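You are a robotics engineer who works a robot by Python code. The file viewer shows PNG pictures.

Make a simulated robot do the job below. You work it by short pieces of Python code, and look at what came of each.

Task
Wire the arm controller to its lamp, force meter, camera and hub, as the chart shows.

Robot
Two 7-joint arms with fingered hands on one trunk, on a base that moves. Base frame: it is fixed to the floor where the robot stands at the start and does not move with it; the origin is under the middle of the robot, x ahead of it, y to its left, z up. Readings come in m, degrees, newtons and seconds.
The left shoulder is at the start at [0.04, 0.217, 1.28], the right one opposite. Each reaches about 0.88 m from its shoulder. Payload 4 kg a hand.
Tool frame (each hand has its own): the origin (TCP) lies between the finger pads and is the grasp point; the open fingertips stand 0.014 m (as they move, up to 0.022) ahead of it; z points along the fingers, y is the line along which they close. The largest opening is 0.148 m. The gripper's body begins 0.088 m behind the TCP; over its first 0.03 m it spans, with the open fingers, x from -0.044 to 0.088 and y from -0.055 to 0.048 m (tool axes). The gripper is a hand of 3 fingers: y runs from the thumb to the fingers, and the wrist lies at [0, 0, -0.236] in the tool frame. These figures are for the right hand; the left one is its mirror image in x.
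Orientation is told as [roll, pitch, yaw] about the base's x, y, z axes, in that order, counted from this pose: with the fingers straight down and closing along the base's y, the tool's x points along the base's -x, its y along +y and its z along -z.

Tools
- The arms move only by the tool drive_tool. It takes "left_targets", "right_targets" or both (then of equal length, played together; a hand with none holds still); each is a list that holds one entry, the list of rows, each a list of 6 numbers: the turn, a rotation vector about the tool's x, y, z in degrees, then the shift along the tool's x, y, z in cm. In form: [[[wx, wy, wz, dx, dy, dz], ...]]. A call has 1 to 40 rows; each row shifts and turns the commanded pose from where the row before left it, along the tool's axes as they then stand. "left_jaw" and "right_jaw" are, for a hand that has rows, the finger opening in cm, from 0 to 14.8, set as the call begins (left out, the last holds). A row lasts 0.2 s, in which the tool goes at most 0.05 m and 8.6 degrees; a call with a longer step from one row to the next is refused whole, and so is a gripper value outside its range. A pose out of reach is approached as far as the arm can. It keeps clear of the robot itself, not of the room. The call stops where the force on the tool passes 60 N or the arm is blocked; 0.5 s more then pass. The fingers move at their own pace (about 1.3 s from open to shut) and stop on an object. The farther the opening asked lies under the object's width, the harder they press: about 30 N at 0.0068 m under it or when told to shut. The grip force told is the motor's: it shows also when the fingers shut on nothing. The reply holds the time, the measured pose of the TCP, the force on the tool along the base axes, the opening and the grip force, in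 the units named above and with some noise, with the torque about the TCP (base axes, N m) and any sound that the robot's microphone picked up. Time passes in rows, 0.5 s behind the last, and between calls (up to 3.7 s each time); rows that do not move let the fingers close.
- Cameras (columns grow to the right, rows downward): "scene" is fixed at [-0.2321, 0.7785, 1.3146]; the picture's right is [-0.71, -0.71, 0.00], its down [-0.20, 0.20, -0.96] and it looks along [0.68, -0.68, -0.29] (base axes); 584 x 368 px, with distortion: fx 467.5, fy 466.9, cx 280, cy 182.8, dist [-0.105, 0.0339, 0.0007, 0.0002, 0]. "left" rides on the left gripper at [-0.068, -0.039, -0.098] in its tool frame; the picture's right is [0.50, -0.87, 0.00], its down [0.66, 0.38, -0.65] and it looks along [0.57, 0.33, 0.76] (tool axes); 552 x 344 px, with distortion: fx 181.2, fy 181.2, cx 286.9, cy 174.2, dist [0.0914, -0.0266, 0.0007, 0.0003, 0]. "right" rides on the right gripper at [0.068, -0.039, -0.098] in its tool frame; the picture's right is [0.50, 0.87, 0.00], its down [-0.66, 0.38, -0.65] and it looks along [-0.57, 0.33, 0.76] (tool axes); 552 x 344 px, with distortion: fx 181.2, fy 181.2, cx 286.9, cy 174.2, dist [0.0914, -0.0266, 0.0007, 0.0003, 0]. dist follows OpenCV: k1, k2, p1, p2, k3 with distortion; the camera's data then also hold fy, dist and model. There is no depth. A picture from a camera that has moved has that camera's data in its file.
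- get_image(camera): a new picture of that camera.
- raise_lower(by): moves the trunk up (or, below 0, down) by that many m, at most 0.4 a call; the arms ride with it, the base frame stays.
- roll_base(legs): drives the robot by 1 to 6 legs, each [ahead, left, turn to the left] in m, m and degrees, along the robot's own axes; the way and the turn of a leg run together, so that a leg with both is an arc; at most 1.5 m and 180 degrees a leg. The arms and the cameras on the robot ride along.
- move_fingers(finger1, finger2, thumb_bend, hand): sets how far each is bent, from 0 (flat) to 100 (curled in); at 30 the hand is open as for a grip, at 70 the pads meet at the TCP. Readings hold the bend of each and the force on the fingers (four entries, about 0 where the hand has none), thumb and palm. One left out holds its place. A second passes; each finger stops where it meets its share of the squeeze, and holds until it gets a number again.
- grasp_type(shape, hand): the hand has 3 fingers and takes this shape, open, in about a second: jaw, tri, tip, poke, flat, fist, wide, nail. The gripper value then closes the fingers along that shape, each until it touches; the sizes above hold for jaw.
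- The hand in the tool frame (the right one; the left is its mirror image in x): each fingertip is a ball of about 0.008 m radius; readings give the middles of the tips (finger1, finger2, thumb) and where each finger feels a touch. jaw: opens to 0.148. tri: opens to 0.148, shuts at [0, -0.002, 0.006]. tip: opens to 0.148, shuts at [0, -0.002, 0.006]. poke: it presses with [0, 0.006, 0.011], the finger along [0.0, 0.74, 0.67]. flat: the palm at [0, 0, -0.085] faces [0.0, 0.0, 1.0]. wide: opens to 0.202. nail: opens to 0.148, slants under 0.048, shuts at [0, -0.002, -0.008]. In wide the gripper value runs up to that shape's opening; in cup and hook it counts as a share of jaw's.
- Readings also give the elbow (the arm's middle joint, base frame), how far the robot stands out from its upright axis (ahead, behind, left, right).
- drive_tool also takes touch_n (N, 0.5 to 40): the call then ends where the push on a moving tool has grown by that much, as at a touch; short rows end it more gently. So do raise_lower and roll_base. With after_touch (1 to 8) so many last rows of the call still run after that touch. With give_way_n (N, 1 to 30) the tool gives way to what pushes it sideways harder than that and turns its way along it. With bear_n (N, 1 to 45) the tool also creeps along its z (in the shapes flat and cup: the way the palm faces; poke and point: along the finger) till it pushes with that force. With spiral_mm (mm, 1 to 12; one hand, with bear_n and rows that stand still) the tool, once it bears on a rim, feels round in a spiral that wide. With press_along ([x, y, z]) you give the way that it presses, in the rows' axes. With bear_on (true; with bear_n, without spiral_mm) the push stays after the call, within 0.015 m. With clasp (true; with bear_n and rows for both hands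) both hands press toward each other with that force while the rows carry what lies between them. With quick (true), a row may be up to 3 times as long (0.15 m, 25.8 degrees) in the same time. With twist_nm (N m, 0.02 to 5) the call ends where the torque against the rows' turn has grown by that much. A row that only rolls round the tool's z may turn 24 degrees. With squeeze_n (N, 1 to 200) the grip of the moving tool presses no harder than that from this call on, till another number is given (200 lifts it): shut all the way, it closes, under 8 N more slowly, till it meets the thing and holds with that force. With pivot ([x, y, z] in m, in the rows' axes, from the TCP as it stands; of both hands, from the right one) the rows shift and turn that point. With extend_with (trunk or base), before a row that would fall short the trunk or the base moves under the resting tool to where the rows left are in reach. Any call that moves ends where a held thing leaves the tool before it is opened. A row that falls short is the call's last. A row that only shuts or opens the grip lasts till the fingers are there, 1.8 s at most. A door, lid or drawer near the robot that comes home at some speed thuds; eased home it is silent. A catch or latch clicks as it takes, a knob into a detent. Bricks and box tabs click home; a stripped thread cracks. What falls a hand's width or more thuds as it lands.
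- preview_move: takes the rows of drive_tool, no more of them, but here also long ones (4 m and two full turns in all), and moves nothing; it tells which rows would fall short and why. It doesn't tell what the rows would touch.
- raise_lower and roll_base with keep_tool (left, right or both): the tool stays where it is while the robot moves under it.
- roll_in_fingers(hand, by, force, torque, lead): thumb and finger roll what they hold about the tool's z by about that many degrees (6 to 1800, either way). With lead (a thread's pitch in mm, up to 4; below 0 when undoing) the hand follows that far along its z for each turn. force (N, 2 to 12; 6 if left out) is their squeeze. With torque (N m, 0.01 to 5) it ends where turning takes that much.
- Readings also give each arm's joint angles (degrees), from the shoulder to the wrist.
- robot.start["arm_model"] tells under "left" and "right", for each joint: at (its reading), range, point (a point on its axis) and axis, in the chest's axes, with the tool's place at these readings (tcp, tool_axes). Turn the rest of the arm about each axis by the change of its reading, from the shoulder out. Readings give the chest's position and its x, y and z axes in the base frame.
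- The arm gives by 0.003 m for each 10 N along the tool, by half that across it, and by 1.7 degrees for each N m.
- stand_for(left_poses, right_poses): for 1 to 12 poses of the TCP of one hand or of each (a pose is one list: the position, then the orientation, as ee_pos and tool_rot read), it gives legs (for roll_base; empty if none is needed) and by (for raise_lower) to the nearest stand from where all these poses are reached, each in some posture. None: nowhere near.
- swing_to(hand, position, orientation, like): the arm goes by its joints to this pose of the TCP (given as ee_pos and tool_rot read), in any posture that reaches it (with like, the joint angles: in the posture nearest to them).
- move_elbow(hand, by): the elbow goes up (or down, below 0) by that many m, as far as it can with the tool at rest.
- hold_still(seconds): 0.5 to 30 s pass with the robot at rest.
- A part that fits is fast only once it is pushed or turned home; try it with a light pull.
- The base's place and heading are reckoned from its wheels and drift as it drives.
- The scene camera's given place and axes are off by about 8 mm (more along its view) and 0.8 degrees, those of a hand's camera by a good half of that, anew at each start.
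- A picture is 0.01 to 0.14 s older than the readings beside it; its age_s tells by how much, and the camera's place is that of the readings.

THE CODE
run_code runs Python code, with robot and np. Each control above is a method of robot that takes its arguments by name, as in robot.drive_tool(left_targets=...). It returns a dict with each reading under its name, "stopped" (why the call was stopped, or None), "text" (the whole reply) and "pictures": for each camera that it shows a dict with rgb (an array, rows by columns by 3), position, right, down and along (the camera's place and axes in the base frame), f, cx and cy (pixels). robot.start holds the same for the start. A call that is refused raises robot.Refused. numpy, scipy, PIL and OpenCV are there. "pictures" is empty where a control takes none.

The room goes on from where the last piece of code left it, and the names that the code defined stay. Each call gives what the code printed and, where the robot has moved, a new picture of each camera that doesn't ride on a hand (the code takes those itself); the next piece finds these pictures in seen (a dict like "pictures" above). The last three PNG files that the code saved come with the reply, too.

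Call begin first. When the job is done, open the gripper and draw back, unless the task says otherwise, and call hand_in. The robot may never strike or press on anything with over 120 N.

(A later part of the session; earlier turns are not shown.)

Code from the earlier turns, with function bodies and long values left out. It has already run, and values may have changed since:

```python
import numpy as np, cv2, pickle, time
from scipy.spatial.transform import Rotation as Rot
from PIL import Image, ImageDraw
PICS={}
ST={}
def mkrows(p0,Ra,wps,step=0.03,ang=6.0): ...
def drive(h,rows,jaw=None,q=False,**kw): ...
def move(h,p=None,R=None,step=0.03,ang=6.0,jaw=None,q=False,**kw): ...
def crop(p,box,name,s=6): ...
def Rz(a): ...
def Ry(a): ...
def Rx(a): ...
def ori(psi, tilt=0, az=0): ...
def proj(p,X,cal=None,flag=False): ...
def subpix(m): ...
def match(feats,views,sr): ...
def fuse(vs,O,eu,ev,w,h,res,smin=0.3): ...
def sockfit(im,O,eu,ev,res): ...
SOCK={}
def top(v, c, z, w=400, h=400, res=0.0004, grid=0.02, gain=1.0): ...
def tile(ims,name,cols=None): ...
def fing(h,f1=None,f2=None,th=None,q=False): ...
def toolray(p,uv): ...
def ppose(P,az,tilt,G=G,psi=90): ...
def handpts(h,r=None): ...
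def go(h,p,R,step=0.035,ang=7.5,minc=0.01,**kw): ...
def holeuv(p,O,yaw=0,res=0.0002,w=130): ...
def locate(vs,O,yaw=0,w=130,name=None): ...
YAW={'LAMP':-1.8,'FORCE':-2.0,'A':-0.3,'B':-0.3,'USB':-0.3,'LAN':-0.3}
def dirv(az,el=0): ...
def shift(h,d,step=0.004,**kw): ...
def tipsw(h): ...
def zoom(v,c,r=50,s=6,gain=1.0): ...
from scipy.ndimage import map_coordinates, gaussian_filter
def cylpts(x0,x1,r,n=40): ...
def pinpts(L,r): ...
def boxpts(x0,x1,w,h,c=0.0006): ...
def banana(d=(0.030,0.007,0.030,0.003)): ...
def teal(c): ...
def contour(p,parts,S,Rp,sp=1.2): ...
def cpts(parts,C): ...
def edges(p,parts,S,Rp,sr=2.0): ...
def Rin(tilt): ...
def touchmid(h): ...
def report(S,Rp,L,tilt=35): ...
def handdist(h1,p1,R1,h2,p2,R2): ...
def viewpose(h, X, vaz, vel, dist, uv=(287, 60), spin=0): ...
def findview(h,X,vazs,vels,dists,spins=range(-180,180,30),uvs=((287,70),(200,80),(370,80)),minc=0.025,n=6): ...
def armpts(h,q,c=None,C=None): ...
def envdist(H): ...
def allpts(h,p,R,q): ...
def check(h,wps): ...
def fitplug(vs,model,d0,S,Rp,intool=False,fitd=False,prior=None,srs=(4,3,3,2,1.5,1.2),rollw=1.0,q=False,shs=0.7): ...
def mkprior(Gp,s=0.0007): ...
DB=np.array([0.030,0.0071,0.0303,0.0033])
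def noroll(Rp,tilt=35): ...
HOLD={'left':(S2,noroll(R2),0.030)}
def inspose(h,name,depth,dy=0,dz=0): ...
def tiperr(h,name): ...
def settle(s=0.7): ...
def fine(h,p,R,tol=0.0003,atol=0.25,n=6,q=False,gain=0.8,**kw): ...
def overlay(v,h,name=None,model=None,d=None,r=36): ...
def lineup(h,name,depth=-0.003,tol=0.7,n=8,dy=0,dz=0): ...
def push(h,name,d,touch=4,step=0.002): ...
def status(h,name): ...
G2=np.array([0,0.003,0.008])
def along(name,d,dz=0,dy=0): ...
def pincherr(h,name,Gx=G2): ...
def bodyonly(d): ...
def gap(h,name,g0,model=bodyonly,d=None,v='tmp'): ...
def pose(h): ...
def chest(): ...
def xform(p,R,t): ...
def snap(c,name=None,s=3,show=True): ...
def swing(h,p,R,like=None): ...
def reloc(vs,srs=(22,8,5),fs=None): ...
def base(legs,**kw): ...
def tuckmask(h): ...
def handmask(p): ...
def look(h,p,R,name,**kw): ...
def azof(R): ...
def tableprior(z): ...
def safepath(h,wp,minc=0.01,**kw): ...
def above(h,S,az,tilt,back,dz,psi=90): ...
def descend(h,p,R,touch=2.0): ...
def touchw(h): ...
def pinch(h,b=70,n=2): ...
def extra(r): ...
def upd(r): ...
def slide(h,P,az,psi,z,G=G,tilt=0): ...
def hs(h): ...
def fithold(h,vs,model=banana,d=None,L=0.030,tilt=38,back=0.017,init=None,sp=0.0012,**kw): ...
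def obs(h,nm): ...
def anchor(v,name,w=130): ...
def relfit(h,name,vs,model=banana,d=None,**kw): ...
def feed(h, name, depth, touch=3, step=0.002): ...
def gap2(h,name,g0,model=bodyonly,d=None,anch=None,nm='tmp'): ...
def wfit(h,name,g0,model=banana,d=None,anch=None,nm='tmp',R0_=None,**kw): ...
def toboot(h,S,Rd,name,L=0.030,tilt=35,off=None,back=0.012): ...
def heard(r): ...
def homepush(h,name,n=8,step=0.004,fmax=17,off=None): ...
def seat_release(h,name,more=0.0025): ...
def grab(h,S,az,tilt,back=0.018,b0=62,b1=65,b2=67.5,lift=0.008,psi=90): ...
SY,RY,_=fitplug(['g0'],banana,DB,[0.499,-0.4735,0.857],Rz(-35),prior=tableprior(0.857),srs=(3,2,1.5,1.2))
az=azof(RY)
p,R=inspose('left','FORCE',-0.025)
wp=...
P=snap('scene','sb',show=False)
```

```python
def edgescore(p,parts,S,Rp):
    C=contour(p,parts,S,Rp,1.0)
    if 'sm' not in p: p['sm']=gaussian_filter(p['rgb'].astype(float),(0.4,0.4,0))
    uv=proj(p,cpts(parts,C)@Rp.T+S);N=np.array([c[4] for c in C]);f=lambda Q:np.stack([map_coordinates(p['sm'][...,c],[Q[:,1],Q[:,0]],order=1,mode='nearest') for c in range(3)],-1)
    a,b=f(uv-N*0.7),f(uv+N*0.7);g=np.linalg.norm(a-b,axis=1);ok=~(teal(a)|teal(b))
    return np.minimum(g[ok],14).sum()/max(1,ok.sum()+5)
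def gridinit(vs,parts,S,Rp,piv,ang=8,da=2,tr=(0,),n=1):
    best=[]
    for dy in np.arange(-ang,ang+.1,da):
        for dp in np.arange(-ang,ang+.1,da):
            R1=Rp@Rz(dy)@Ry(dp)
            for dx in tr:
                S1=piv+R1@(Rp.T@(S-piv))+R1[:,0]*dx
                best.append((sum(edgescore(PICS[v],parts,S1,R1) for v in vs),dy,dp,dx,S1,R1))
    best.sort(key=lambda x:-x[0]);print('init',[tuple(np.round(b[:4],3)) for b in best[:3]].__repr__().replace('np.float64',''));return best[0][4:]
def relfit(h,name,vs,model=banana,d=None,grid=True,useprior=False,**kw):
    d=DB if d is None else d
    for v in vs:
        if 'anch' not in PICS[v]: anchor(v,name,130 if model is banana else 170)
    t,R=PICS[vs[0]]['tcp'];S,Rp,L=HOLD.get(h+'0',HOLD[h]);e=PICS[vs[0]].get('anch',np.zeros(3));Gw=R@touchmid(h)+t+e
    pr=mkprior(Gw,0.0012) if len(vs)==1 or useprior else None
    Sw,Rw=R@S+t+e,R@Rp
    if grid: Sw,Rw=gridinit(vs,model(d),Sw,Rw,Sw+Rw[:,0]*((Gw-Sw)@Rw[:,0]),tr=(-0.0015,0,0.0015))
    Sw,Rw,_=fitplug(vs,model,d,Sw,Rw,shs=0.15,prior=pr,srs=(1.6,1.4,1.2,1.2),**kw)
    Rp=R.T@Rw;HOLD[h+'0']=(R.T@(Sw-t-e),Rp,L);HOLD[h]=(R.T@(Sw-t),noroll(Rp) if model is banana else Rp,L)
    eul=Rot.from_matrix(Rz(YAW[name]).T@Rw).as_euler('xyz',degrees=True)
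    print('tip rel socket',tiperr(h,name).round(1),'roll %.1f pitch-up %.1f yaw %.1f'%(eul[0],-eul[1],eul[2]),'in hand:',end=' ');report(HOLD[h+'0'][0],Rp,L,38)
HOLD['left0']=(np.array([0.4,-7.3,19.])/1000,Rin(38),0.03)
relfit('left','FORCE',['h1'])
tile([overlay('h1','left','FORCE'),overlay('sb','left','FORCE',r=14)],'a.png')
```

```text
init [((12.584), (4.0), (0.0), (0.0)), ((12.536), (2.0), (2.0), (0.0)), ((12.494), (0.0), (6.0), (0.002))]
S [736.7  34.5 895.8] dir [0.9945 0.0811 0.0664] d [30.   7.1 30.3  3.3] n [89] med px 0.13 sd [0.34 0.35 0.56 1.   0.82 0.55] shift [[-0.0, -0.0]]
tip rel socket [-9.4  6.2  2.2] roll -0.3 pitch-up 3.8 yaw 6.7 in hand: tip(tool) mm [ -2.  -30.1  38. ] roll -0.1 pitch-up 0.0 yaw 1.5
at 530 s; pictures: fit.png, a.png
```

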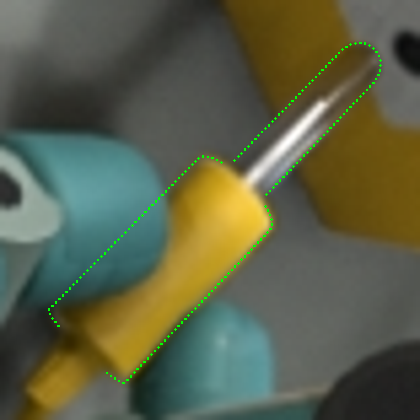

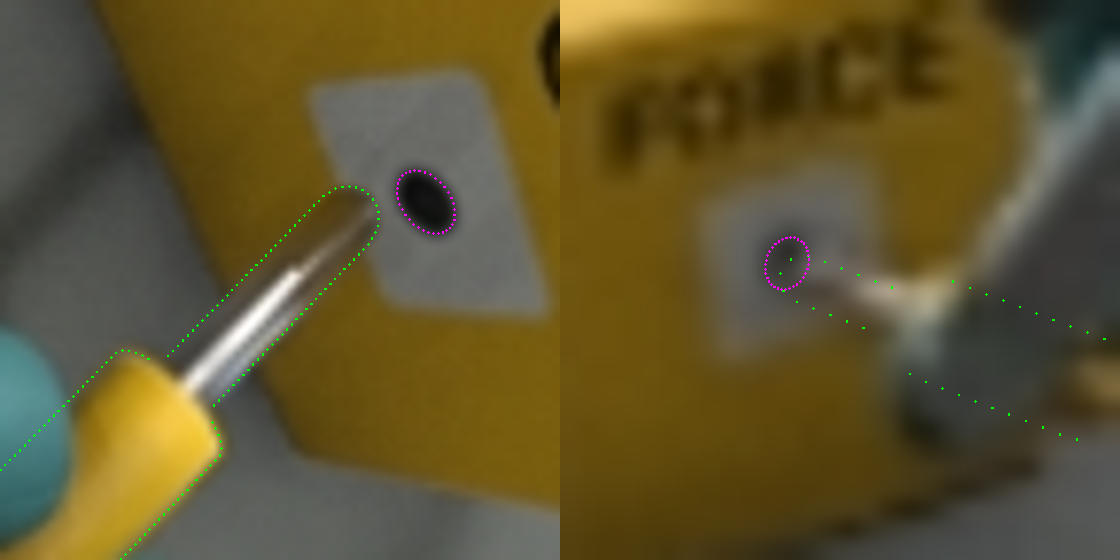

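```python
lineup('left','FORCE',-0.008,tol=1.2);settle(0.5)
snap('left','h2',show=False);relfit('left','FORCE',['h2'])
e=tiperr('left','FORCE')
if np.hypot(e[1],e[2])<3:
    lineup('left','FORCE',-0.003,tol=0.9)
    feed('left','FORCE',0.009);hs('left')
snap('left','h3',show=False);P=snap('scene','sb',show=False);P['held']=pose('left')
tile([overlay('h3','left','FORCE'),overlay('sb','left','FORCE',r=14)],'a.png')
```

```text
[[-1.4, 6.2, 2.2], [0.9, 0.5, 2.4], [-0.5, 1.2, -1.8], [-0.2, -0.6, 1.9], [-0.3, -0.7, 1.8], [-0.3, 1.2, -1.7], [-0.0, -0.7, -1.3], [-0.2, -0.6, -0.3]]
h2 anchor mm [ 0.2  0.3 -0. ] hole [7.8 7.4]
init [((12.374), (-4.0), (2.0), (0.002)), ((12.279), (-2.0), (0.0), (0.0)), ((12.259), (-2.0), (-2.0), (0.0))]
S [738.   31.  894.4] dir [ 0.9968 -0.0661 -0.0454] d [30.   7.1 30.3  3.3] n [85] med px 0.11 sd [0.27 0.46 0.69 1.   1.16 0.79] shift [[-0.0, -0.0]]
tip rel socket [-7.7 -1.6 -2.5] roll 0.0 pitch-up -2.6 yaw -1.8 in hand: tip(tool) mm [ -0.  -30.4  39.5] roll 0.0 pitch-up -2.6 yaw -0.1
[[-4.7, -1.6, -2.5], [-0.5, 1.2, 0.2], [-0.1, 0.8, 0.0]]
tip [8.4 0.1 0.9] F [-0.17, 0.53, -0.38] ff [6.0, 6.1]
  ff [6.0, 6.1] bend [67.0, 67.0] tips [[-10.9, 6.1, 5.9], [12.5, 4.9, 6.1]] touch [[-6.0, 7.0, 6.8], [6.5, 7.2, 7.3]] sep 12.5 z [0.8972, 0.8967] F [0.6, -0.2, -0.2]
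at 541 s; pictures: scene, fit.png, a.png
```

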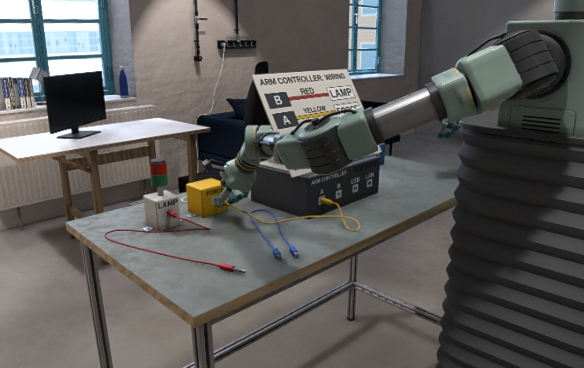

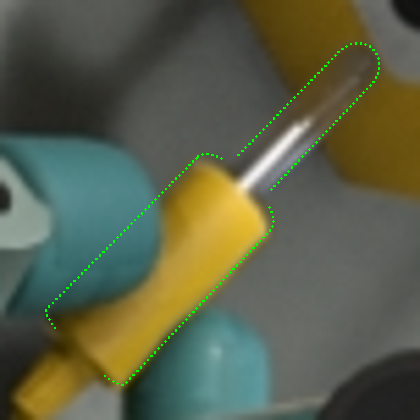

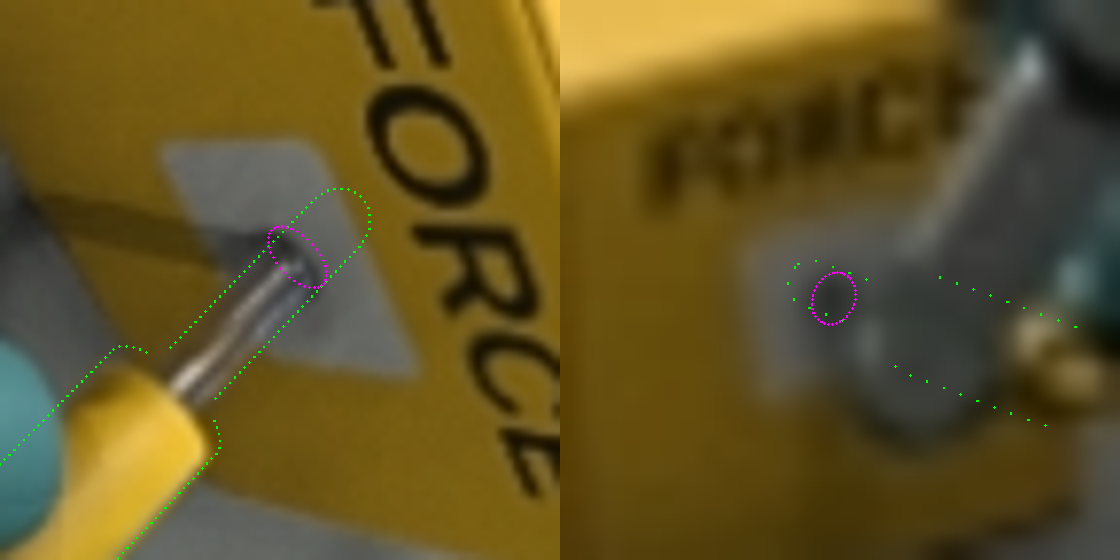

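```python
feed('left','FORCE',0.016,touch=4);hs('left')
feed('left','FORCE',0.023,touch=5);hs('left')
snap('left','h4',show=False)
tile([overlay('h4','left','FORCE')],'a.png')
```

```text
>> ['stopped in row 4 (left hand): the force on the tool changed by as much as was asked; the commanded pose now li']
tip [11.9 -0.7  0.5] F [-0.83, 0.72, 0.56] ff [6.5, 5.6]
  ff [6.5, 5.6] bend [67.0, 67.0] tips [[-12.6, 7.2, 6.0], [11.9, 6.4, 5.9]] touch [[-5.9, 7.7, 7.7], [7.1, 7.1, 7.2]] sep 13.0 z [0.8957, 0.8964] F [-1.6, 1.1, 0.4]
  >> ['stopped in row 4 (left hand): the force on the tool changed by as much as was asked; the commanded pose now li']
tip [14.4 -0.7 -0.6] F [-0.23, 1.13, 0.03] ff [2.8, 2.1]
  ff [2.8, 2.1] bend [67.0, 67.0] tips [[-12.9, 4.6, 5.9], [12.3, 5.7, 6.2]] touch [[-7.0, 6.0, 7.3], [6.3, 6.7, 8.0]] sep 13.3 z [0.8959, 0.8949] F [0.4, 1.4, 0.2]
at 545 s; pictures: scene, a.png
```

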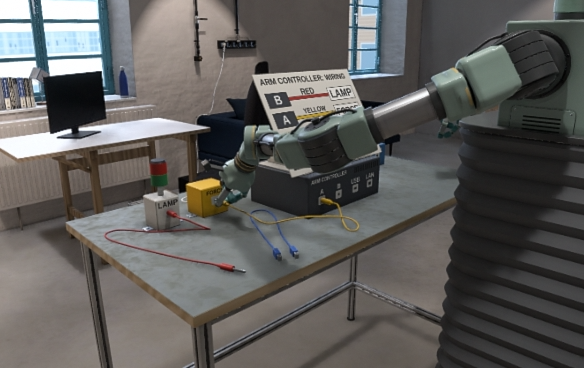

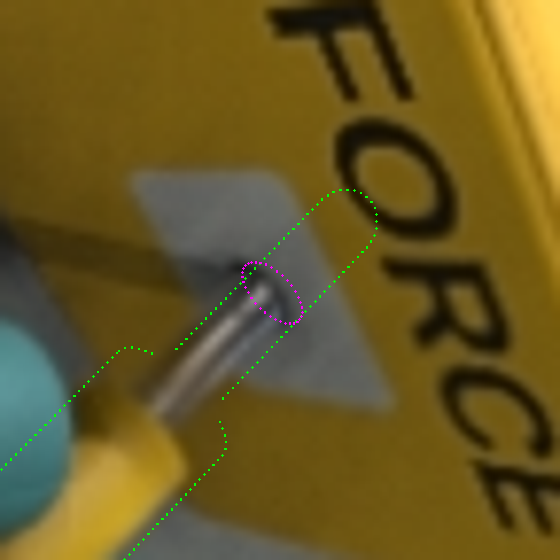

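```python
def wfit1(h,name,g0,model=bodyonly,d=None,anch=None,nm='tmp',pitch=0,vs=None,L=0.03,**kw):
    d=DB if d is None else d
    if vs is None:
        snap(h,nm,show=False);vs=[nm]
        if anch is not None: PICS[nm]['position']=PICS[nm]['position']+anch
    Rw=Rz(YAW[name]);pr=lambda S,R:np.r_[(Rw.T@(S-R[:,0]*((S-SOCK[name])@Rw[:,0])-SOCK[name]))[1:]/0.0006,(Rw.T@R[:,0])[1]/0.025]
    best=[]
    for g in np.arange(g0-0.006,g0+0.0061,0.001):
        for pt in(0,3,6,9):
            R1=Rw@Ry(-pt);S1=SOCK[name]-R1[:,0]*g;best.append((sum(edgescore(PICS[v],model(d),S1,R1) for v in vs),S1,R1))
    best.sort(key=lambda x:-x[0])
    S,R,_=fitplug(vs,model,d,best[0][1],best[0][2],prior=pr,q=True,shs=0.5,srs=(2,1.5,1.2),**kw);e=Rw.T@(S-SOCK[name])*1000
    eul=Rot.from_matrix(Rw.T@R).as_euler('xyz',degrees=True);print('shoulder',e.round(1),'roll %.1f pitch-up %.1f yaw %.1f'%(eul[0],-eul[1],eul[2]));return S,R
fing('left',62,62,q=True);settle(0.5)
Sd,Rd=wfit1('left','FORCE',0.019)
toboot('left',Sd,Rd,'FORCE',back=0.010)
Sd,Rd=wfit1('left','FORCE',0.019)
tile([zoom('tmp',proj(PICS['tmp'],along('FORCE',-0.035)),55,8,1.3)],'a.png')
```

```text
shoulder [-19.8  -1.6  -2.8] roll -0.4 pitch-up 6.9 yaw 3.5
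fine [np.float64(1.1)] err mm [0.51 0.56 0.84] deg 0.13
shoulder [-18.5  -0.7  -1.5] roll -0.1 pitch-up 3.1 yaw 2.3
at 549 s; pictures: scene, fit.png, a.png
```

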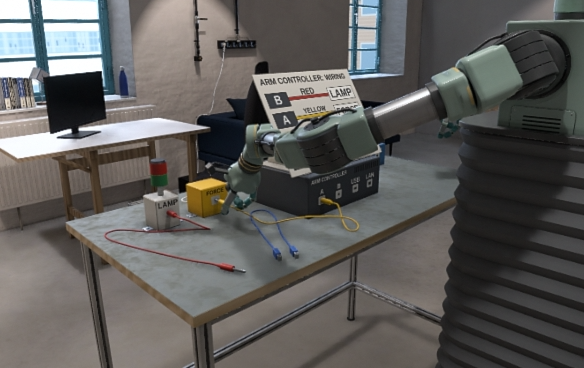

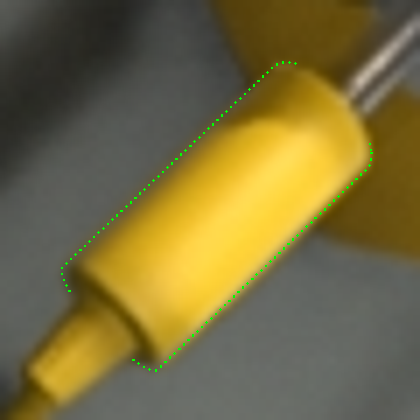

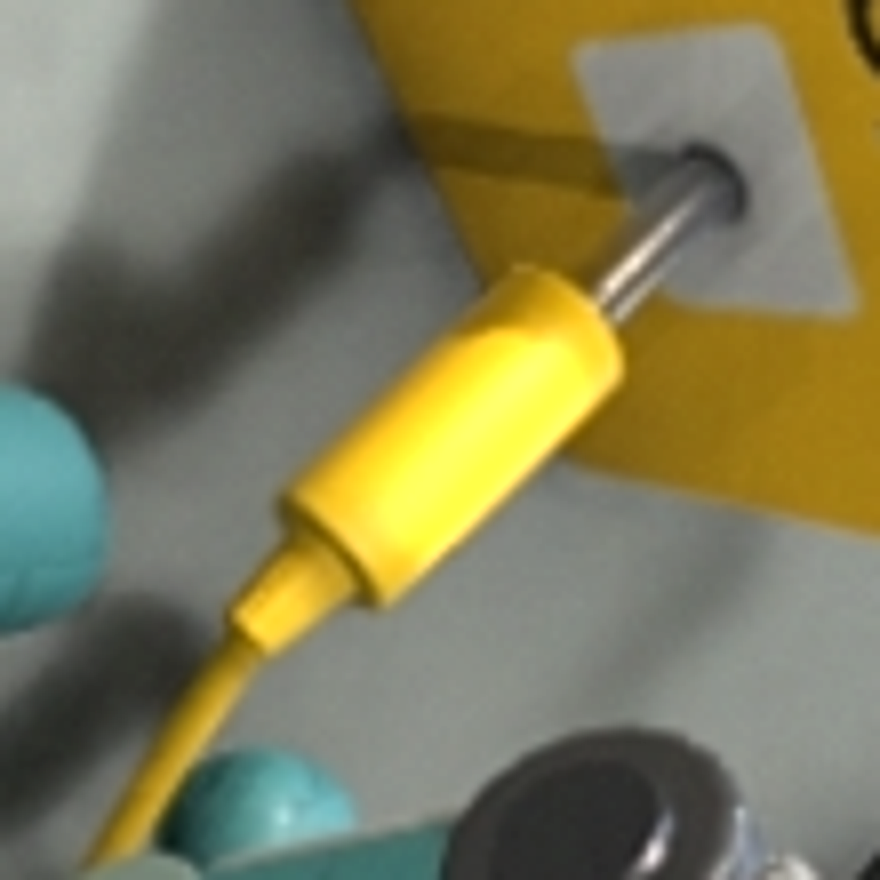

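```python
pb,Rb=pose('left');PICS['w0']=PICS['tmp']
move('left',pb+[-0.005,0,0.025],Rb,step=0.008,q=True)
look('left',along('FORCE',-0.06,0.035,0.0),ori(190,20),'w1',q=True)
Sd,Rd=wfit1('left','FORCE',0.019,vs=['w0','w1']);print((Sd-Rd[:,0]*0.04-SOCK['FORCE'])*1000)
```

```text
shoulder [-19.   -0.4  -1.5] roll -0.1 pitch-up 2.6 yaw 1.5
[-58.9098   0.5944  -3.3337]
at 554 s; pictures: scene, fit.png
```

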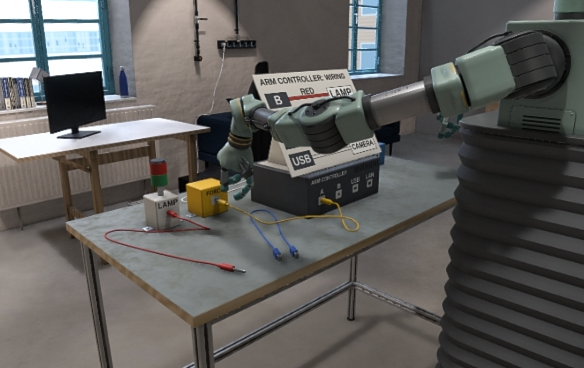

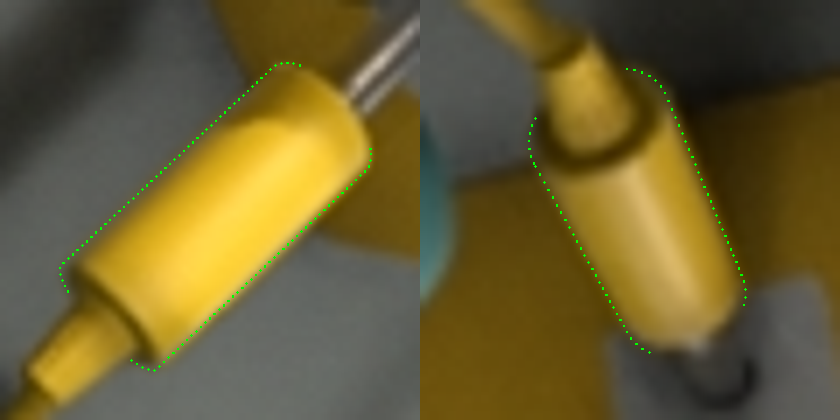

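```python
def homepush(h,name,n=9,step=0.004,fmax=17,off=None,tgt=(0,-0.0015)):
    off=np.zeros(3) if off is None else off;hd=[]
    for i in range(n):
        t,R=pose(h);e=Rz(YAW[name]).T@(t+off+R@G2-SOCK[name])
        d=np.array([step,-0.5*(e[1]-tgt[0]),-0.5*(e[2]-tgt[1])])
        r=shift(h,Rz(YAW[name])@d,step=0.0023,touch_n=14,q=True);hd=heard(r);r2=settle(0.5);hd+=heard(r2)
        t,R=pose(h);print((Rz(YAW[name]).T@(t+off+R@G2-SOCK[name])*1000).round(1),'F',ST[h+'_mean force'],'ff',ST[h+'_finger forces'][:3],hd)
        if hd or r['stopped'] or -ST[h+'_mean force'][0]>fmax or min(ST[h+'_finger forces'][:2])<0.5: break
    return hd
move('left',pb+[-0.005,0,0.03],Rb,step=0.01,ang=7,q=True)
toboot('left',Sd,Rd,'FORCE',back=0.010)
fing('left',73,73,q=True);hs('left');settle(0.5);hs('left')
hd=[]
if min(ST['left_finger forces'][:2])>1: hd=homepush('left','FORCE')
snap('left','tmp',show=False);tile([zoom('tmp',proj(PICS['tmp'],along('FORCE',-0.025)),55,6,1.3)],'a.png')
```

```text
fine [np.float64(0.5)] err mm [-0.33 -0.4   0.18] deg 0.51
  ff [4.7, 5.9] bend [71.0, 71.0] tips [[-7.1, 2.9, 4.9], [7.4, 1.5, 4.6]] touch [[-2.3, -1.7, 7.0], [3.2, -2.3, 6.9]] sep 5.5 z [0.8945, 0.895] F [-2.7, -0.1, 0.1]
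  ff [4.6, 5.7] bend [71.0, 70.0] tips [[-6.3, 3.2, 4.7], [6.9, 3.0, 5.7]] touch [[-1.4, -1.0, 7.1], [2.5, -0.1, 8.0]] sep 4.1 z [0.8935, 0.8923] F [-2.6, 0.4, -1.2]
[-54.7  -0.8  -1.7] F [-2.84, 0.16, 0.2] ff [4.5, 5.5, 0.1] []
[-53.5   1.5  -2.7] F [-5.48, 0.21, 0.05] ff [5.6, 6.9, 0.0] []
[-52.6  -0.1  -4. ] F [-10.41, -0.09, -2.42] ff [7.5, 8.2, 0.1] []
[-45.6   0.1  -2. ] F [-9.44, 0.53, -0.51] ff [7.7, 8.2, 0.0] []
[-43.4   0.8  -2.1] F [-11.06, 0.48, -1.67] ff [8.5, 8.9, 0.0] []
  >> ['heard: snap']
[-40.9  -0.3  -2. ] F [-11.85, 0.84, -1.32] ff [9.0, 9.4, 0.0] ['heard: snap']
at 570 s; pictures: scene, a.png
```

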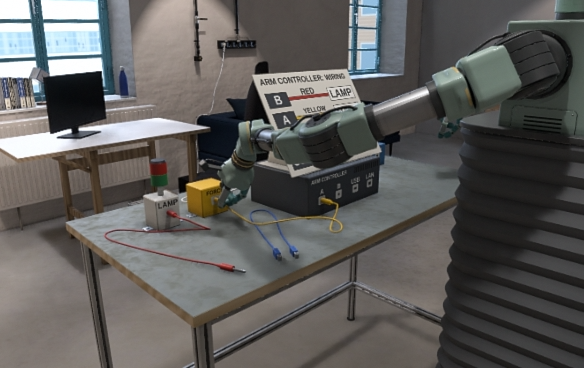

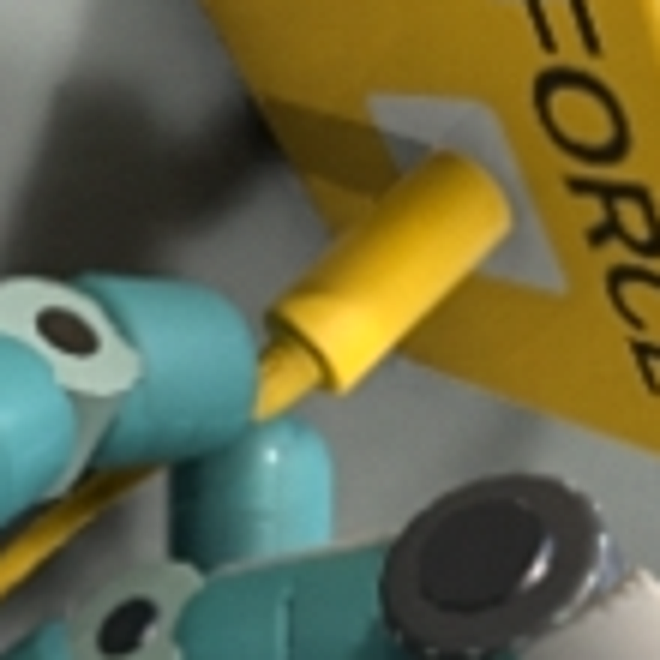

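```python
seat_release('left','FORCE',0.003)
Sd,Rd=wfit1('left','FORCE',0.0)
shift('left',[-0.04,0,0.04],step=0.015,q=True)
look('left',[0.5,0.08,0.93],ori(150,5),'b0',q=True)
look('left',[0.47,0.1,0.915],ori(200,0),'b1',q=True)
look('left',[0.46,0.05,0.915],ori(120,0),'b2',q=True)
def lan(d): return [boxpts(-d[0],0,d[1],d[2],0.001),boxpts(0,d[3],d[4],d[5],0.001),cylpts(-d[0]-0.01,-d[0],0.0035,12)]
DL=np.array([0.030,0.016,0.011,0.014,0.012,0.008])
tile([top(v,(0.45,0.085),0.858,440,440,0.00025,gain=1.2) for v in['b0','b1','b2']],'a.png',3)
```

```text
seat F [-16.43, -0.41, -4.08]
shoulder [ 1.1 -0.1 -0.5] roll 0.1 pitch-up 0.5 yaw 1.1
at 586 s; pictures: scene, fit.png, a.png
```

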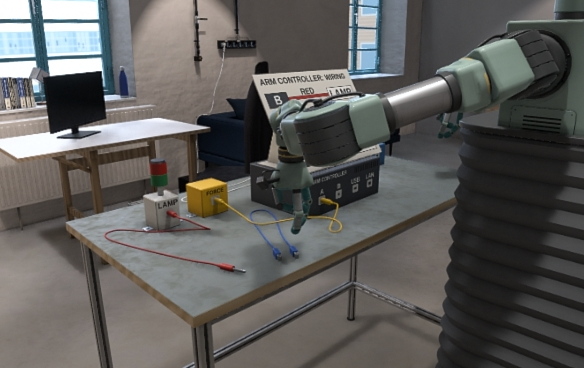

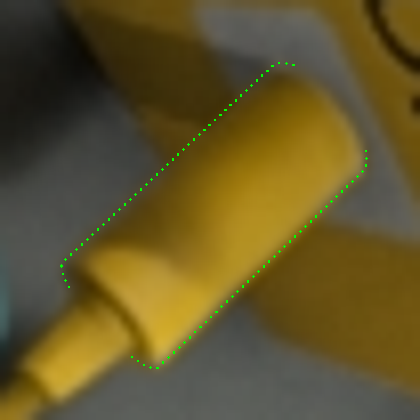

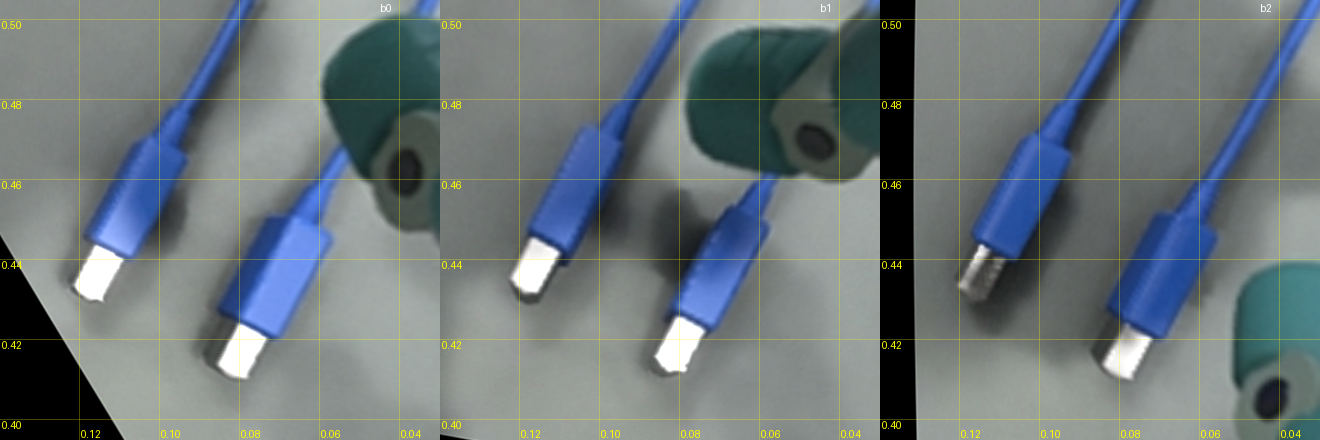

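```python
def nose(L,w,h,c=0.0015):
    return np.vstack([boxpts(0,L-c,w,h,0.0004),boxpts(L-c,L,w-2*c*0.8,h-2*c*0.8,0.0002)])
def lan(d): return [boxpts(-d[0],0,d[1],d[2],0.001),nose(d[3],d[4],d[5]),cylpts(-d[0]-0.01,-d[0],0.0035,12)]
DL=np.array([0.029,0.016,0.011,0.014,0.012,0.008])
SB2,RB2,DL=fitplug(['b0','b1','b2','pl0','pl1'],lan,DL,[0.424,0.0745,0.858],Rz(152)@Rx(90),fitd=True,srs=(3,2,2,1.5,1.2),shs=1.0,rollw=0.1);print(Rot.from_matrix(RB2).as_euler('xyz',degrees=True))
import shutil;shutil.copy('fit.png','a.png')
SB1,RB1,DL1=fitplug(['b0','b1','b2','pl0','pl1','k0'],lan,DL,[0.4435,0.111,0.858],Rz(152)@Rx(90),fitd=True,srs=(3,2,2,1.5,1.2),shs=1.0,rollw=0.1);print(Rot.from_matrix(RB1).as_euler('xyz',degrees=True))
```

```text
S [424.9  77.  862.4] dir [-0.8744  0.4827 -0.0484] d [28.3  2.3 11.8 13.3  0.9  7.5] n [105, 101, 99, 97, 127] med px 0.2 sd [0.31 0.65 1.84 4.88 0.41 1.16] shift [[-0.5, -1.3], [0.5, -0.6], [-0.4, 1.1], [0.5, 0.7], [-0.5, 0.7]]
[ 86.3509   2.7766 151.0992]
S [442.9 112.9 862.6] dir [-0.8766  0.4769 -0.064 ] d [30.5 -1.4 11.  12.1  0.4  7.2] n [127, 97, 119, 113, 120, 83] med px 0.23 sd [0.3  0.3  1.43 0.97 0.14 0.94] shift [[-0.8, -1.8], [0.7, -0.8], [-0.9, 1.5], [0.7, 0.8], [-0.0, 0.9], [0.5, 0.7]]
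[ 95.674    3.6696 151.456 ]
at 586 s; pictures: a.png, fit.png
```

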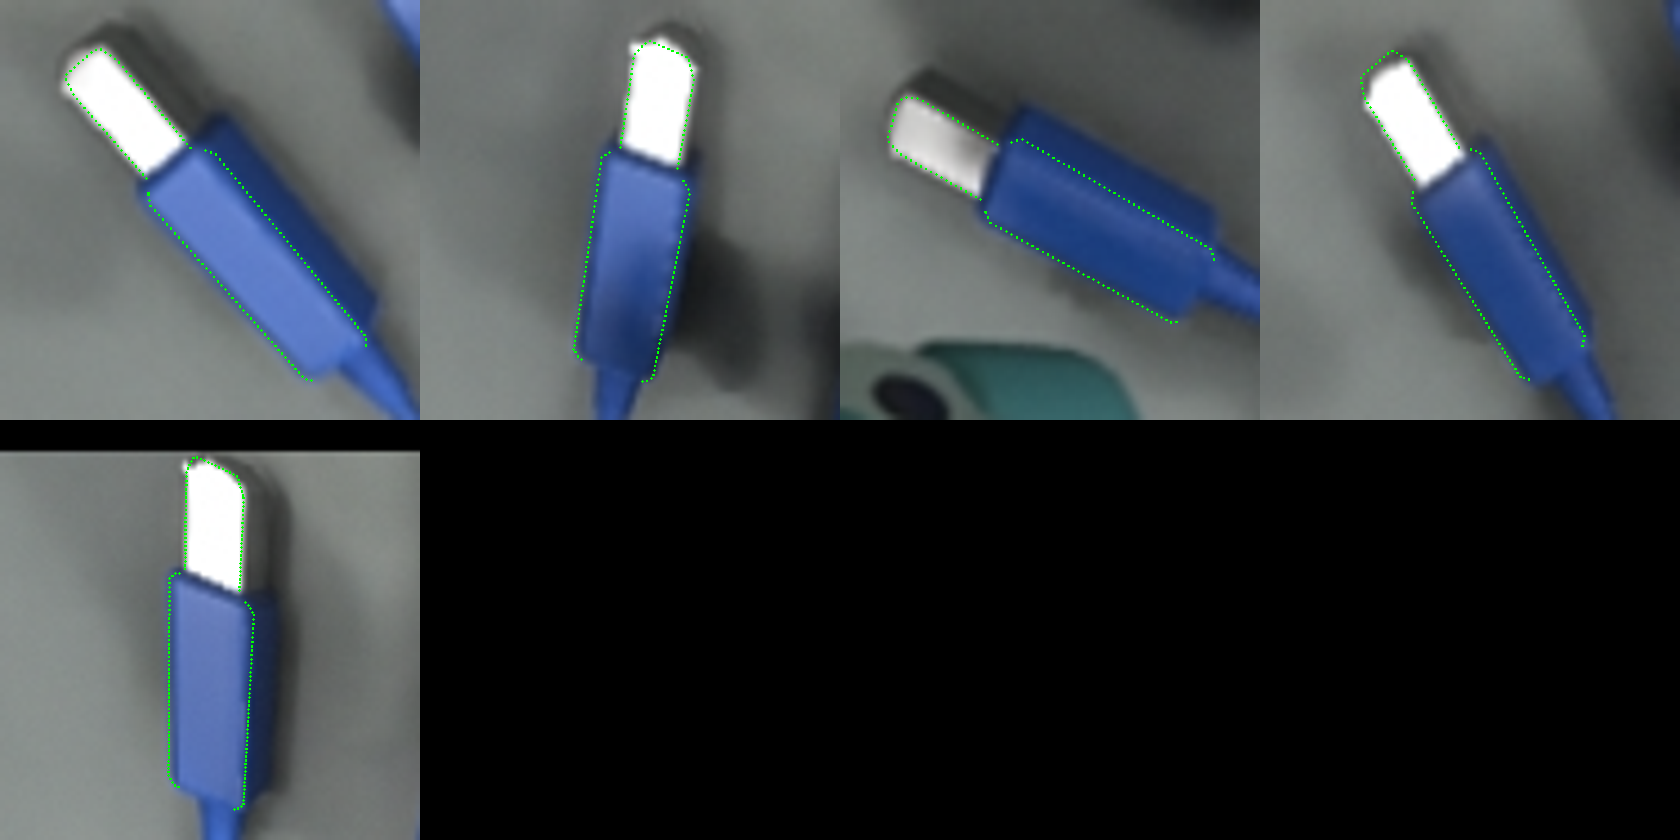

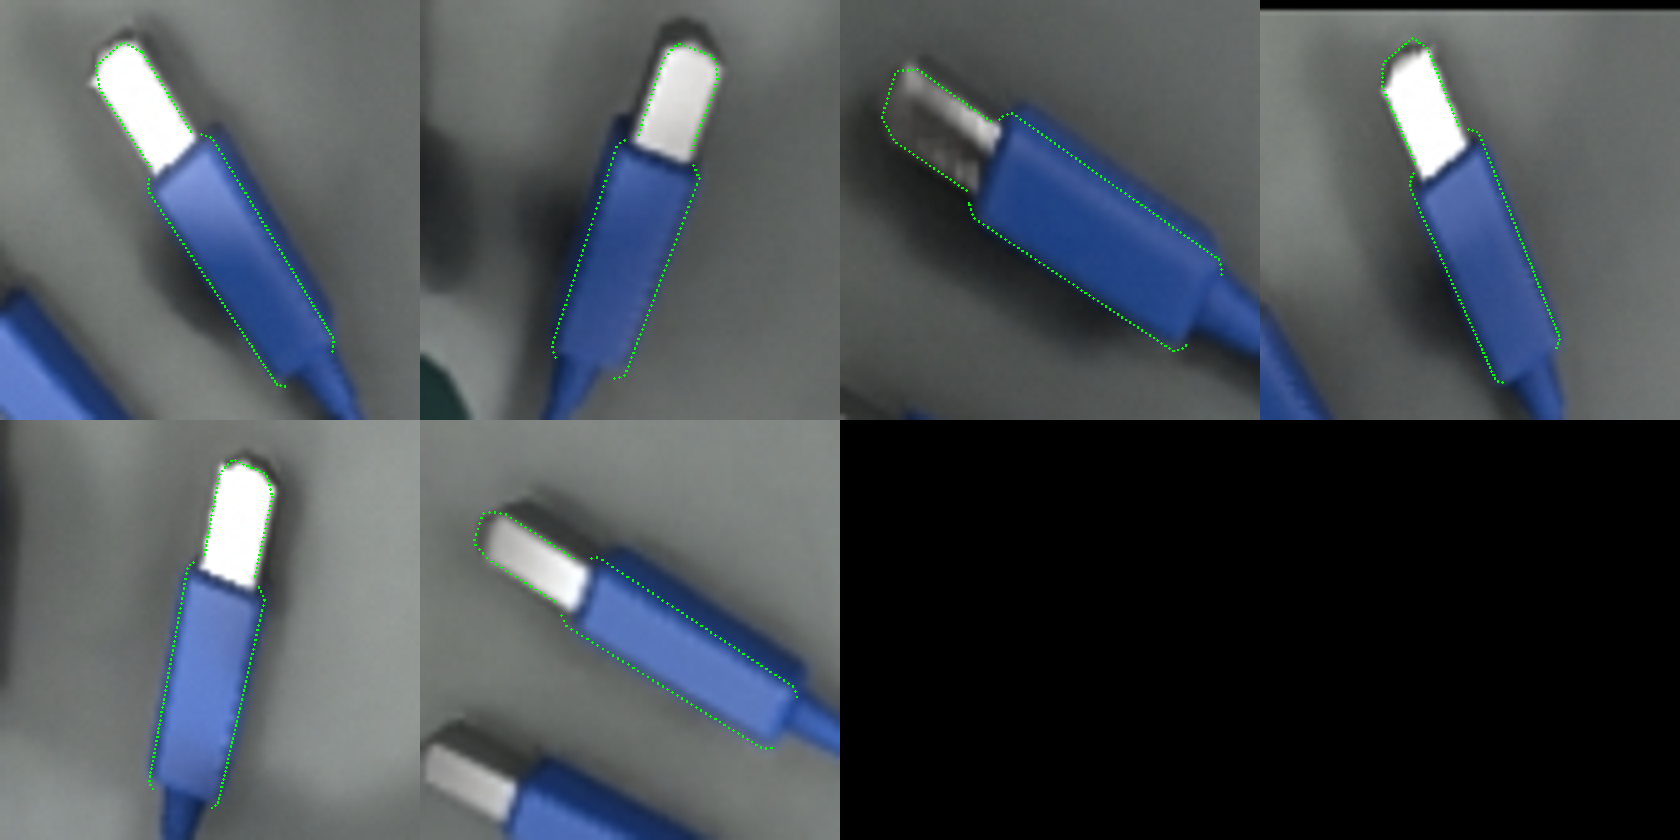

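```python
BODYF=[None]
def bluef(I): return np.clip(I[...,2]-(I[...,0]+I[...,1])/2,-5,60)[...,None]
def edges(p,parts,S,Rp,sr=2.0):
    C=contour(p,parts,S,Rp)
    if 'sm' not in p: p['sm']=gaussian_filter(p['rgb'].astype(float),(0.4,0.4,0))
    uv=proj(p,cpts(parts,C)@Rp.T+S);N=np.array([c[4] for c in C]);ts=np.arange(-sr-1,sr+1.01,0.2)
    Q=uv[:,None]+N[:,None]*ts[None,:,None]
    I=np.stack([map_coordinates(p['sm'][...,c],[Q[...,1],Q[...,0]],order=3,mode='nearest') for c in range(3)],-1)
    Gd=np.linalg.norm(np.gradient(I,axis=1),axis=2)/0.2;keep=[];E=[]
    Gb=Gd if BODYF[0] is None else np.linalg.norm(np.gradient(BODYF[0](I),axis=1),axis=2)/0.2
    for i in range(len(C)):
        if teal(I[i]).mean()>0.05 or not(3<uv[i,0]<p['rgb'].shape[1]-3 and 3<uv[i,1]<p['rgb'].shape[0]-3): continue
        g=Gd[i] if C[i][0]==1 else Gb[i];pk=[j for j in range(5,len(ts)-5) if g[j]>=g[j-1] and g[j]>g[j+1] and g[j]>max(8,EFR[0]*g.max())]
        if not pk: continue
        j=(pk[-1] if ENEAR[0]==0 else min(pk,key=lambda j:abs(ts[j]))) if C[i][0]==1 or ENEAR[0]==2 else max(pk,key=lambda j:g[j]);t=ts[j]+0.2*0.5*(g[j-1]-g[j+1])/(g[j-1]-2*g[j]+g[j+1])
        keep.append(C[i]);E.append(uv[i]+N[i]*t)
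    return keep,np.array(E).reshape(-1,2)
EFR=[0.15];ENEAR=[1]
def teal(c): return (c[...,1]>c[...,0]*1.35+3)&(c[...,2]>c[...,0]*1.3+3)&(c[...,2]<c[...,1]*1.25)
BODYF[0]=bluef
DL=np.array([0.029,0.015,0.011,0.014,0.012,0.008])
def restprior(z,roll): return lambda S,R:np.r_[(S[2]-z)/0.0005,R[2,0]/0.01,(R[2,2] if roll else R[2,1])/0.02]
SB2,RB2,DL2=fitplug(['b0','b1','b2','pl0','pl1'],lan,DL,[0.4245,0.076,0.8575],Rz(151.5)@Rx(90),fitd=True,srs=(2,2,1.5,1.2),shs=1.0,rollw=0.1,prior=restprior(0.8575,1));print(Rot.from_matrix(RB2).as_euler('xyz',degrees=True))
```

```text
S [424.4  77.4 857.4] dir [-0.8771  0.4804 -0.0029] d [29.  16.4 11.2 12.7 13.4  6.9] n [120, 98, 105, 92, 128] med px 0.12 sd [0.3  0.35 0.48 0.85 0.22 0.48] shift [[-0.4, -1.4], [0.4, -0.9], [-0.3, 0.7], [0.8, 0.9], [0.1, 1.0]]
[ 90.1013   0.166  151.2907]
at 586 s; pictures: fit.png
```

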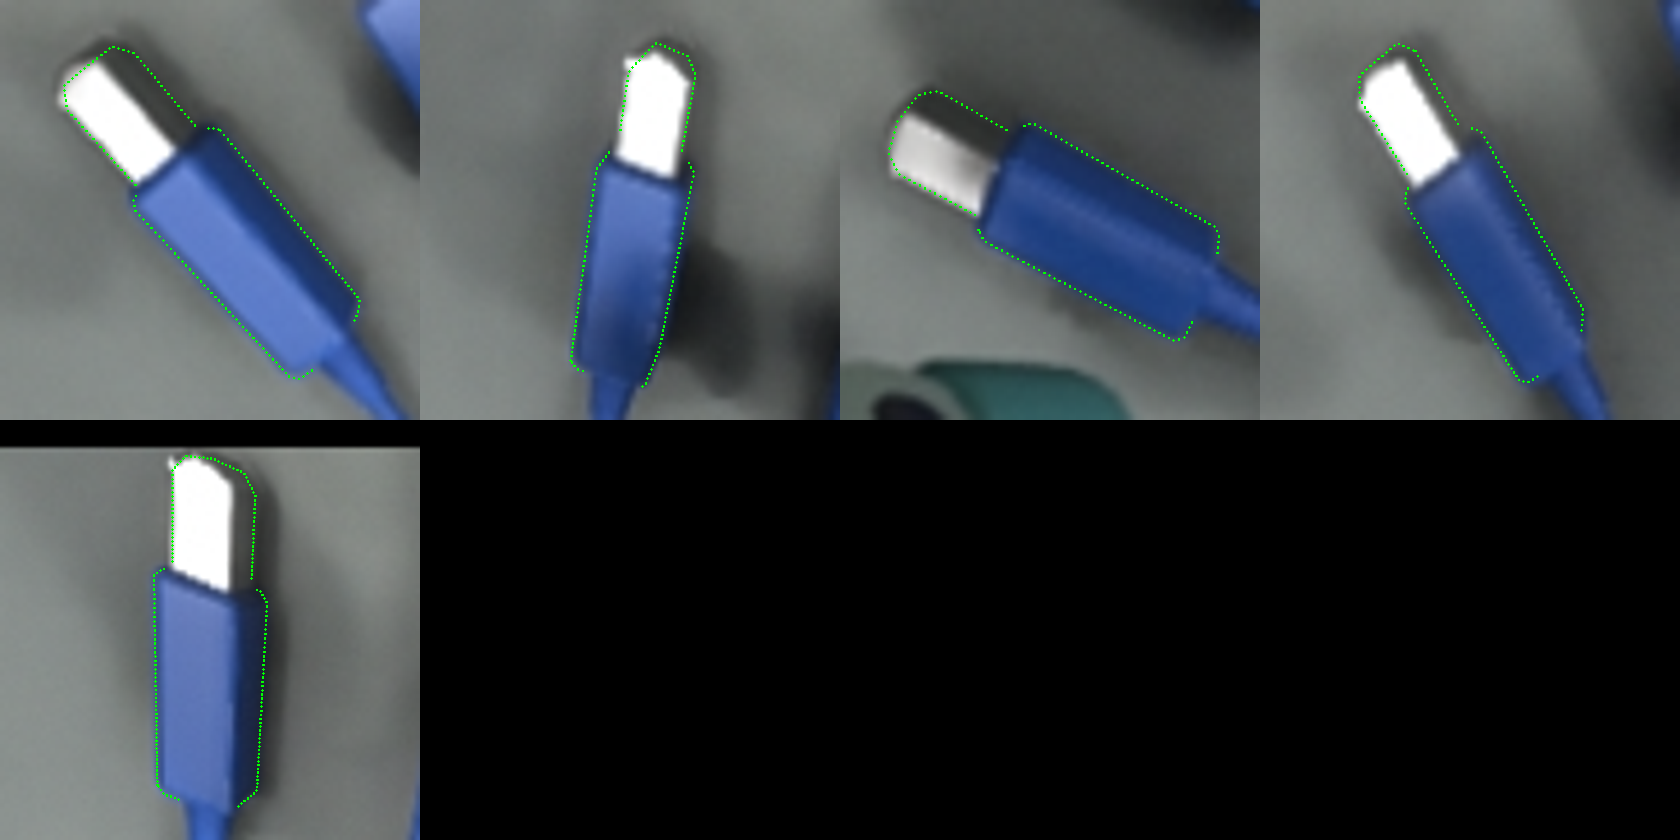

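```python
DL=np.array([0.029,0.016,0.011,0.013,0.012,0.0078])
def tipover(h,S,az,side,tilt,halfw=0.0055,hgt=0.016,psi=90,back=0.014,lat=0.016,up=0.006):
    # side=+1 tips the plug toward its left
    n=dirv(az+90)*side
    if abs(ST[h+'_bend'][0]-58)>0.6: fing(h,58,58,q=True)
    tp=np.array(ST[h+'_fingertips'][:2]);half=np.abs(tp[:,0]).mean()-0.006;Gx=np.array([0,tp[:,1].mean(),0.007])
    Pc=np.array([S[0],S[1],0.85+hgt-0.0025])-dirv(az)*back+n*(half-halfw-0.003)
    p,R=ppose(Pc,az,tilt,Gx,psi)
    safepath(h,[(p+[0,0,0.03],R)],minc=0.005);move(h,p,R,step=0.004,touch_n=3,q=True);fine(h,p,R,tol=0.001,atol=1,n=3,touch_n=3)
    p0,Ra=pose(h);r=drive(h,mkrows(p0,Ra,[(p0+n*0.003,Ra),(p0+n*(0.003+lat)+[0,0,up],Ra)],0.002),touch_n=6,q=True);settle(0.5);hs(h)
    shift(h,[0,0,0.018],step=0.006,q=True);settle(0.5)
p,R=above('left',SB2,151.3,35,0.014,0.05)
safepath('left',[([0.45,0.07,0.95],ori(90,10,100)),(p,R)]);print(ST['left_joint angles'])
tipover('left',SB2,151.3,+1,35)
snap('left','b3',2);tile([top('b3',(0.44,0.075),0.856,440,440,0.00025,gain=1.2)],'a.png')
```

```text
hand ('table', 0.05) arm ('chart', 0.058) other arm 0.464 ik err 0.0 q [  79.   42. -104.   75.  138. -129.   53.]
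left t 590.5 pos [0.4355 0.0728 0.9204] rpy [-35.3, 0.0, -118.7] F [-0.5, 0.2, 0.0] T [-0.01, 0.01, -0.02] open 0.0367 g 0.0 | stopped: None
[80.4, 42.7, -105.1, 77.5, 137.6, -127.8, 53.1]
hand ('table', 0.036) arm ('chart', 0.056) other arm 0.464 ik err 0.0001 q [  79.   42. -105.   78.  136. -126.   54.]
left t 592.2 pos [0.4231 0.0641 0.9072] rpy [-35.2, 0.0, -118.9] F [0.4, -0.7, -0.2] T [-0.03, -0.02, -0.02] open 0.0387 g 0.0 | stopped: None
fine [np.float64(3.5), np.float64(1.2), np.float64(2.0)] err mm [ 1.12 -0.16  0.26] deg 0.22
  ff [0.0, 0.1] bend [57.0, 57.0] tips [[-27.6, 16.1, 5.8], [27.6, 16.0, 6.1]] touch None sep None z [None, None] F [0.9, 0.4, 0.3]
at 604 s; pictures: scene, b3.png, a.png
```

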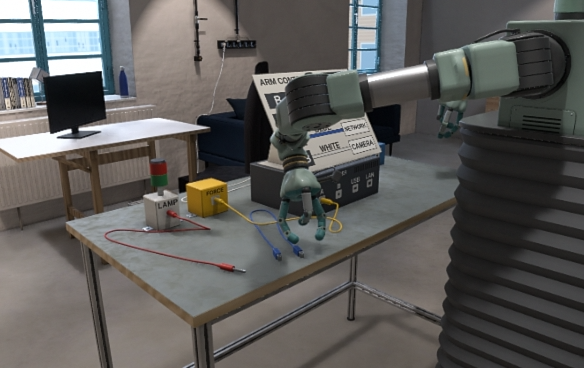

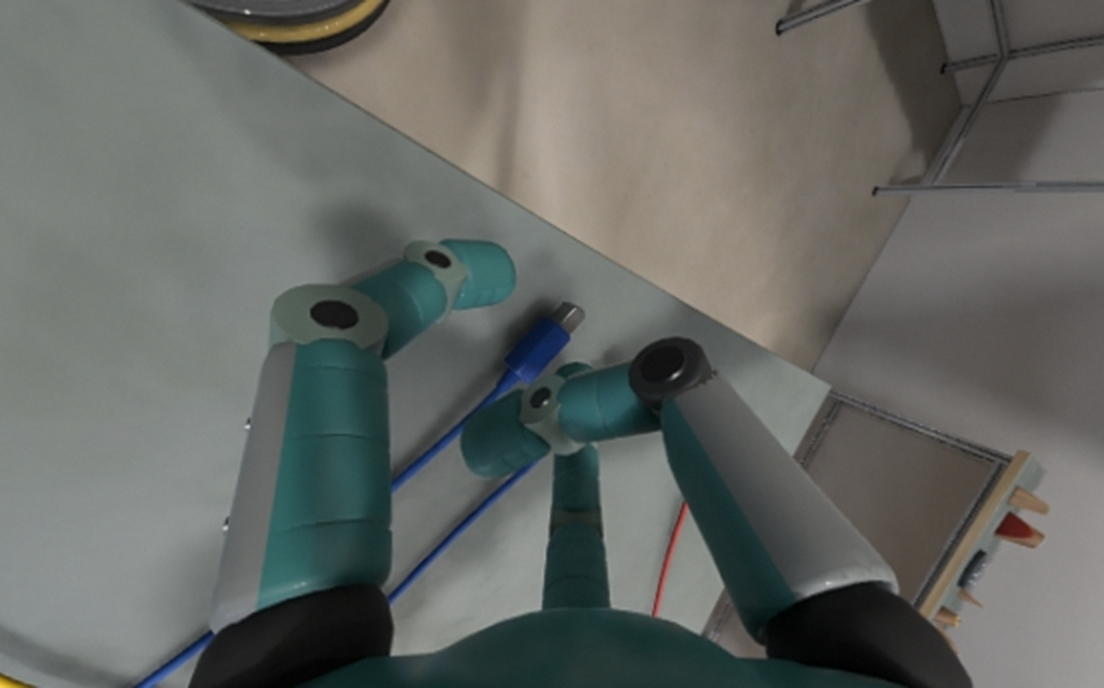

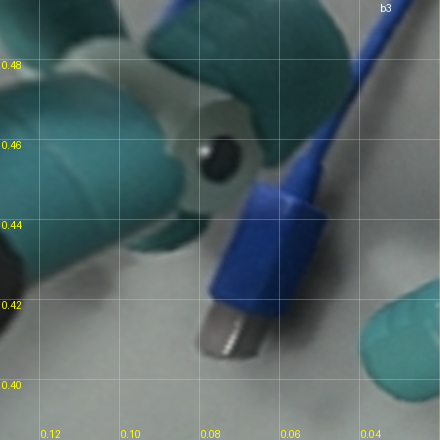

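```python
look('left',[0.47,0.08,0.92],ori(200,0),'b4',q=True)
tile([top('b4',(0.44,0.08),0.856,440,440,0.00025,gain=1.2)],'a.png')
for roll,z in((0,0.8555),(90,0.858)):
    S_,R_,_=fitplug(['b3','b4'],lan,DL,[0.4185,0.068,z],Rz(157)@Rx(roll),srs=(3,2,1.5,1.2),shs=1.0,rollw=0.1,prior=restprior(z,roll));print(Rot.from_matrix(R_).as_euler('xyz',degrees=True))
    shutil.copy('fit.png',f'f{roll}.png')
Image.fromarray(np.hstack([np.array(Image.open(f'f{r}.png')) for r in(0,90)])).save('fit.png')
import os;os.remove('f0.png');os.remove('f90.png')
```

```text
S [418.9  68.1 855.5] dir [-0.9113  0.4116  0.0017] d [29.  16.  11.  13.  12.   7.8] n [84, 79] med px 0.24 sd [0.47 0.59 0.45 1.   0.49 0.34] shift [[0.3, 0.1], [-0.6, 0.1]]
[  0.1403  -0.0986 155.6927]
S [417.9  66.1 858.5] dir [-0.9119  0.4104 -0.0014] d [29.  16.  11.  13.  12.   7.8] n [86, 110] med px 0.18 sd [0.45 0.56 0.43 0.54 0.3  0.48] shift [[0.6, 0.4], [0.1, 0.3]]
[ 89.9043   0.0815 155.7688]
at 607 s; pictures: scene, a.png, fit.png
```

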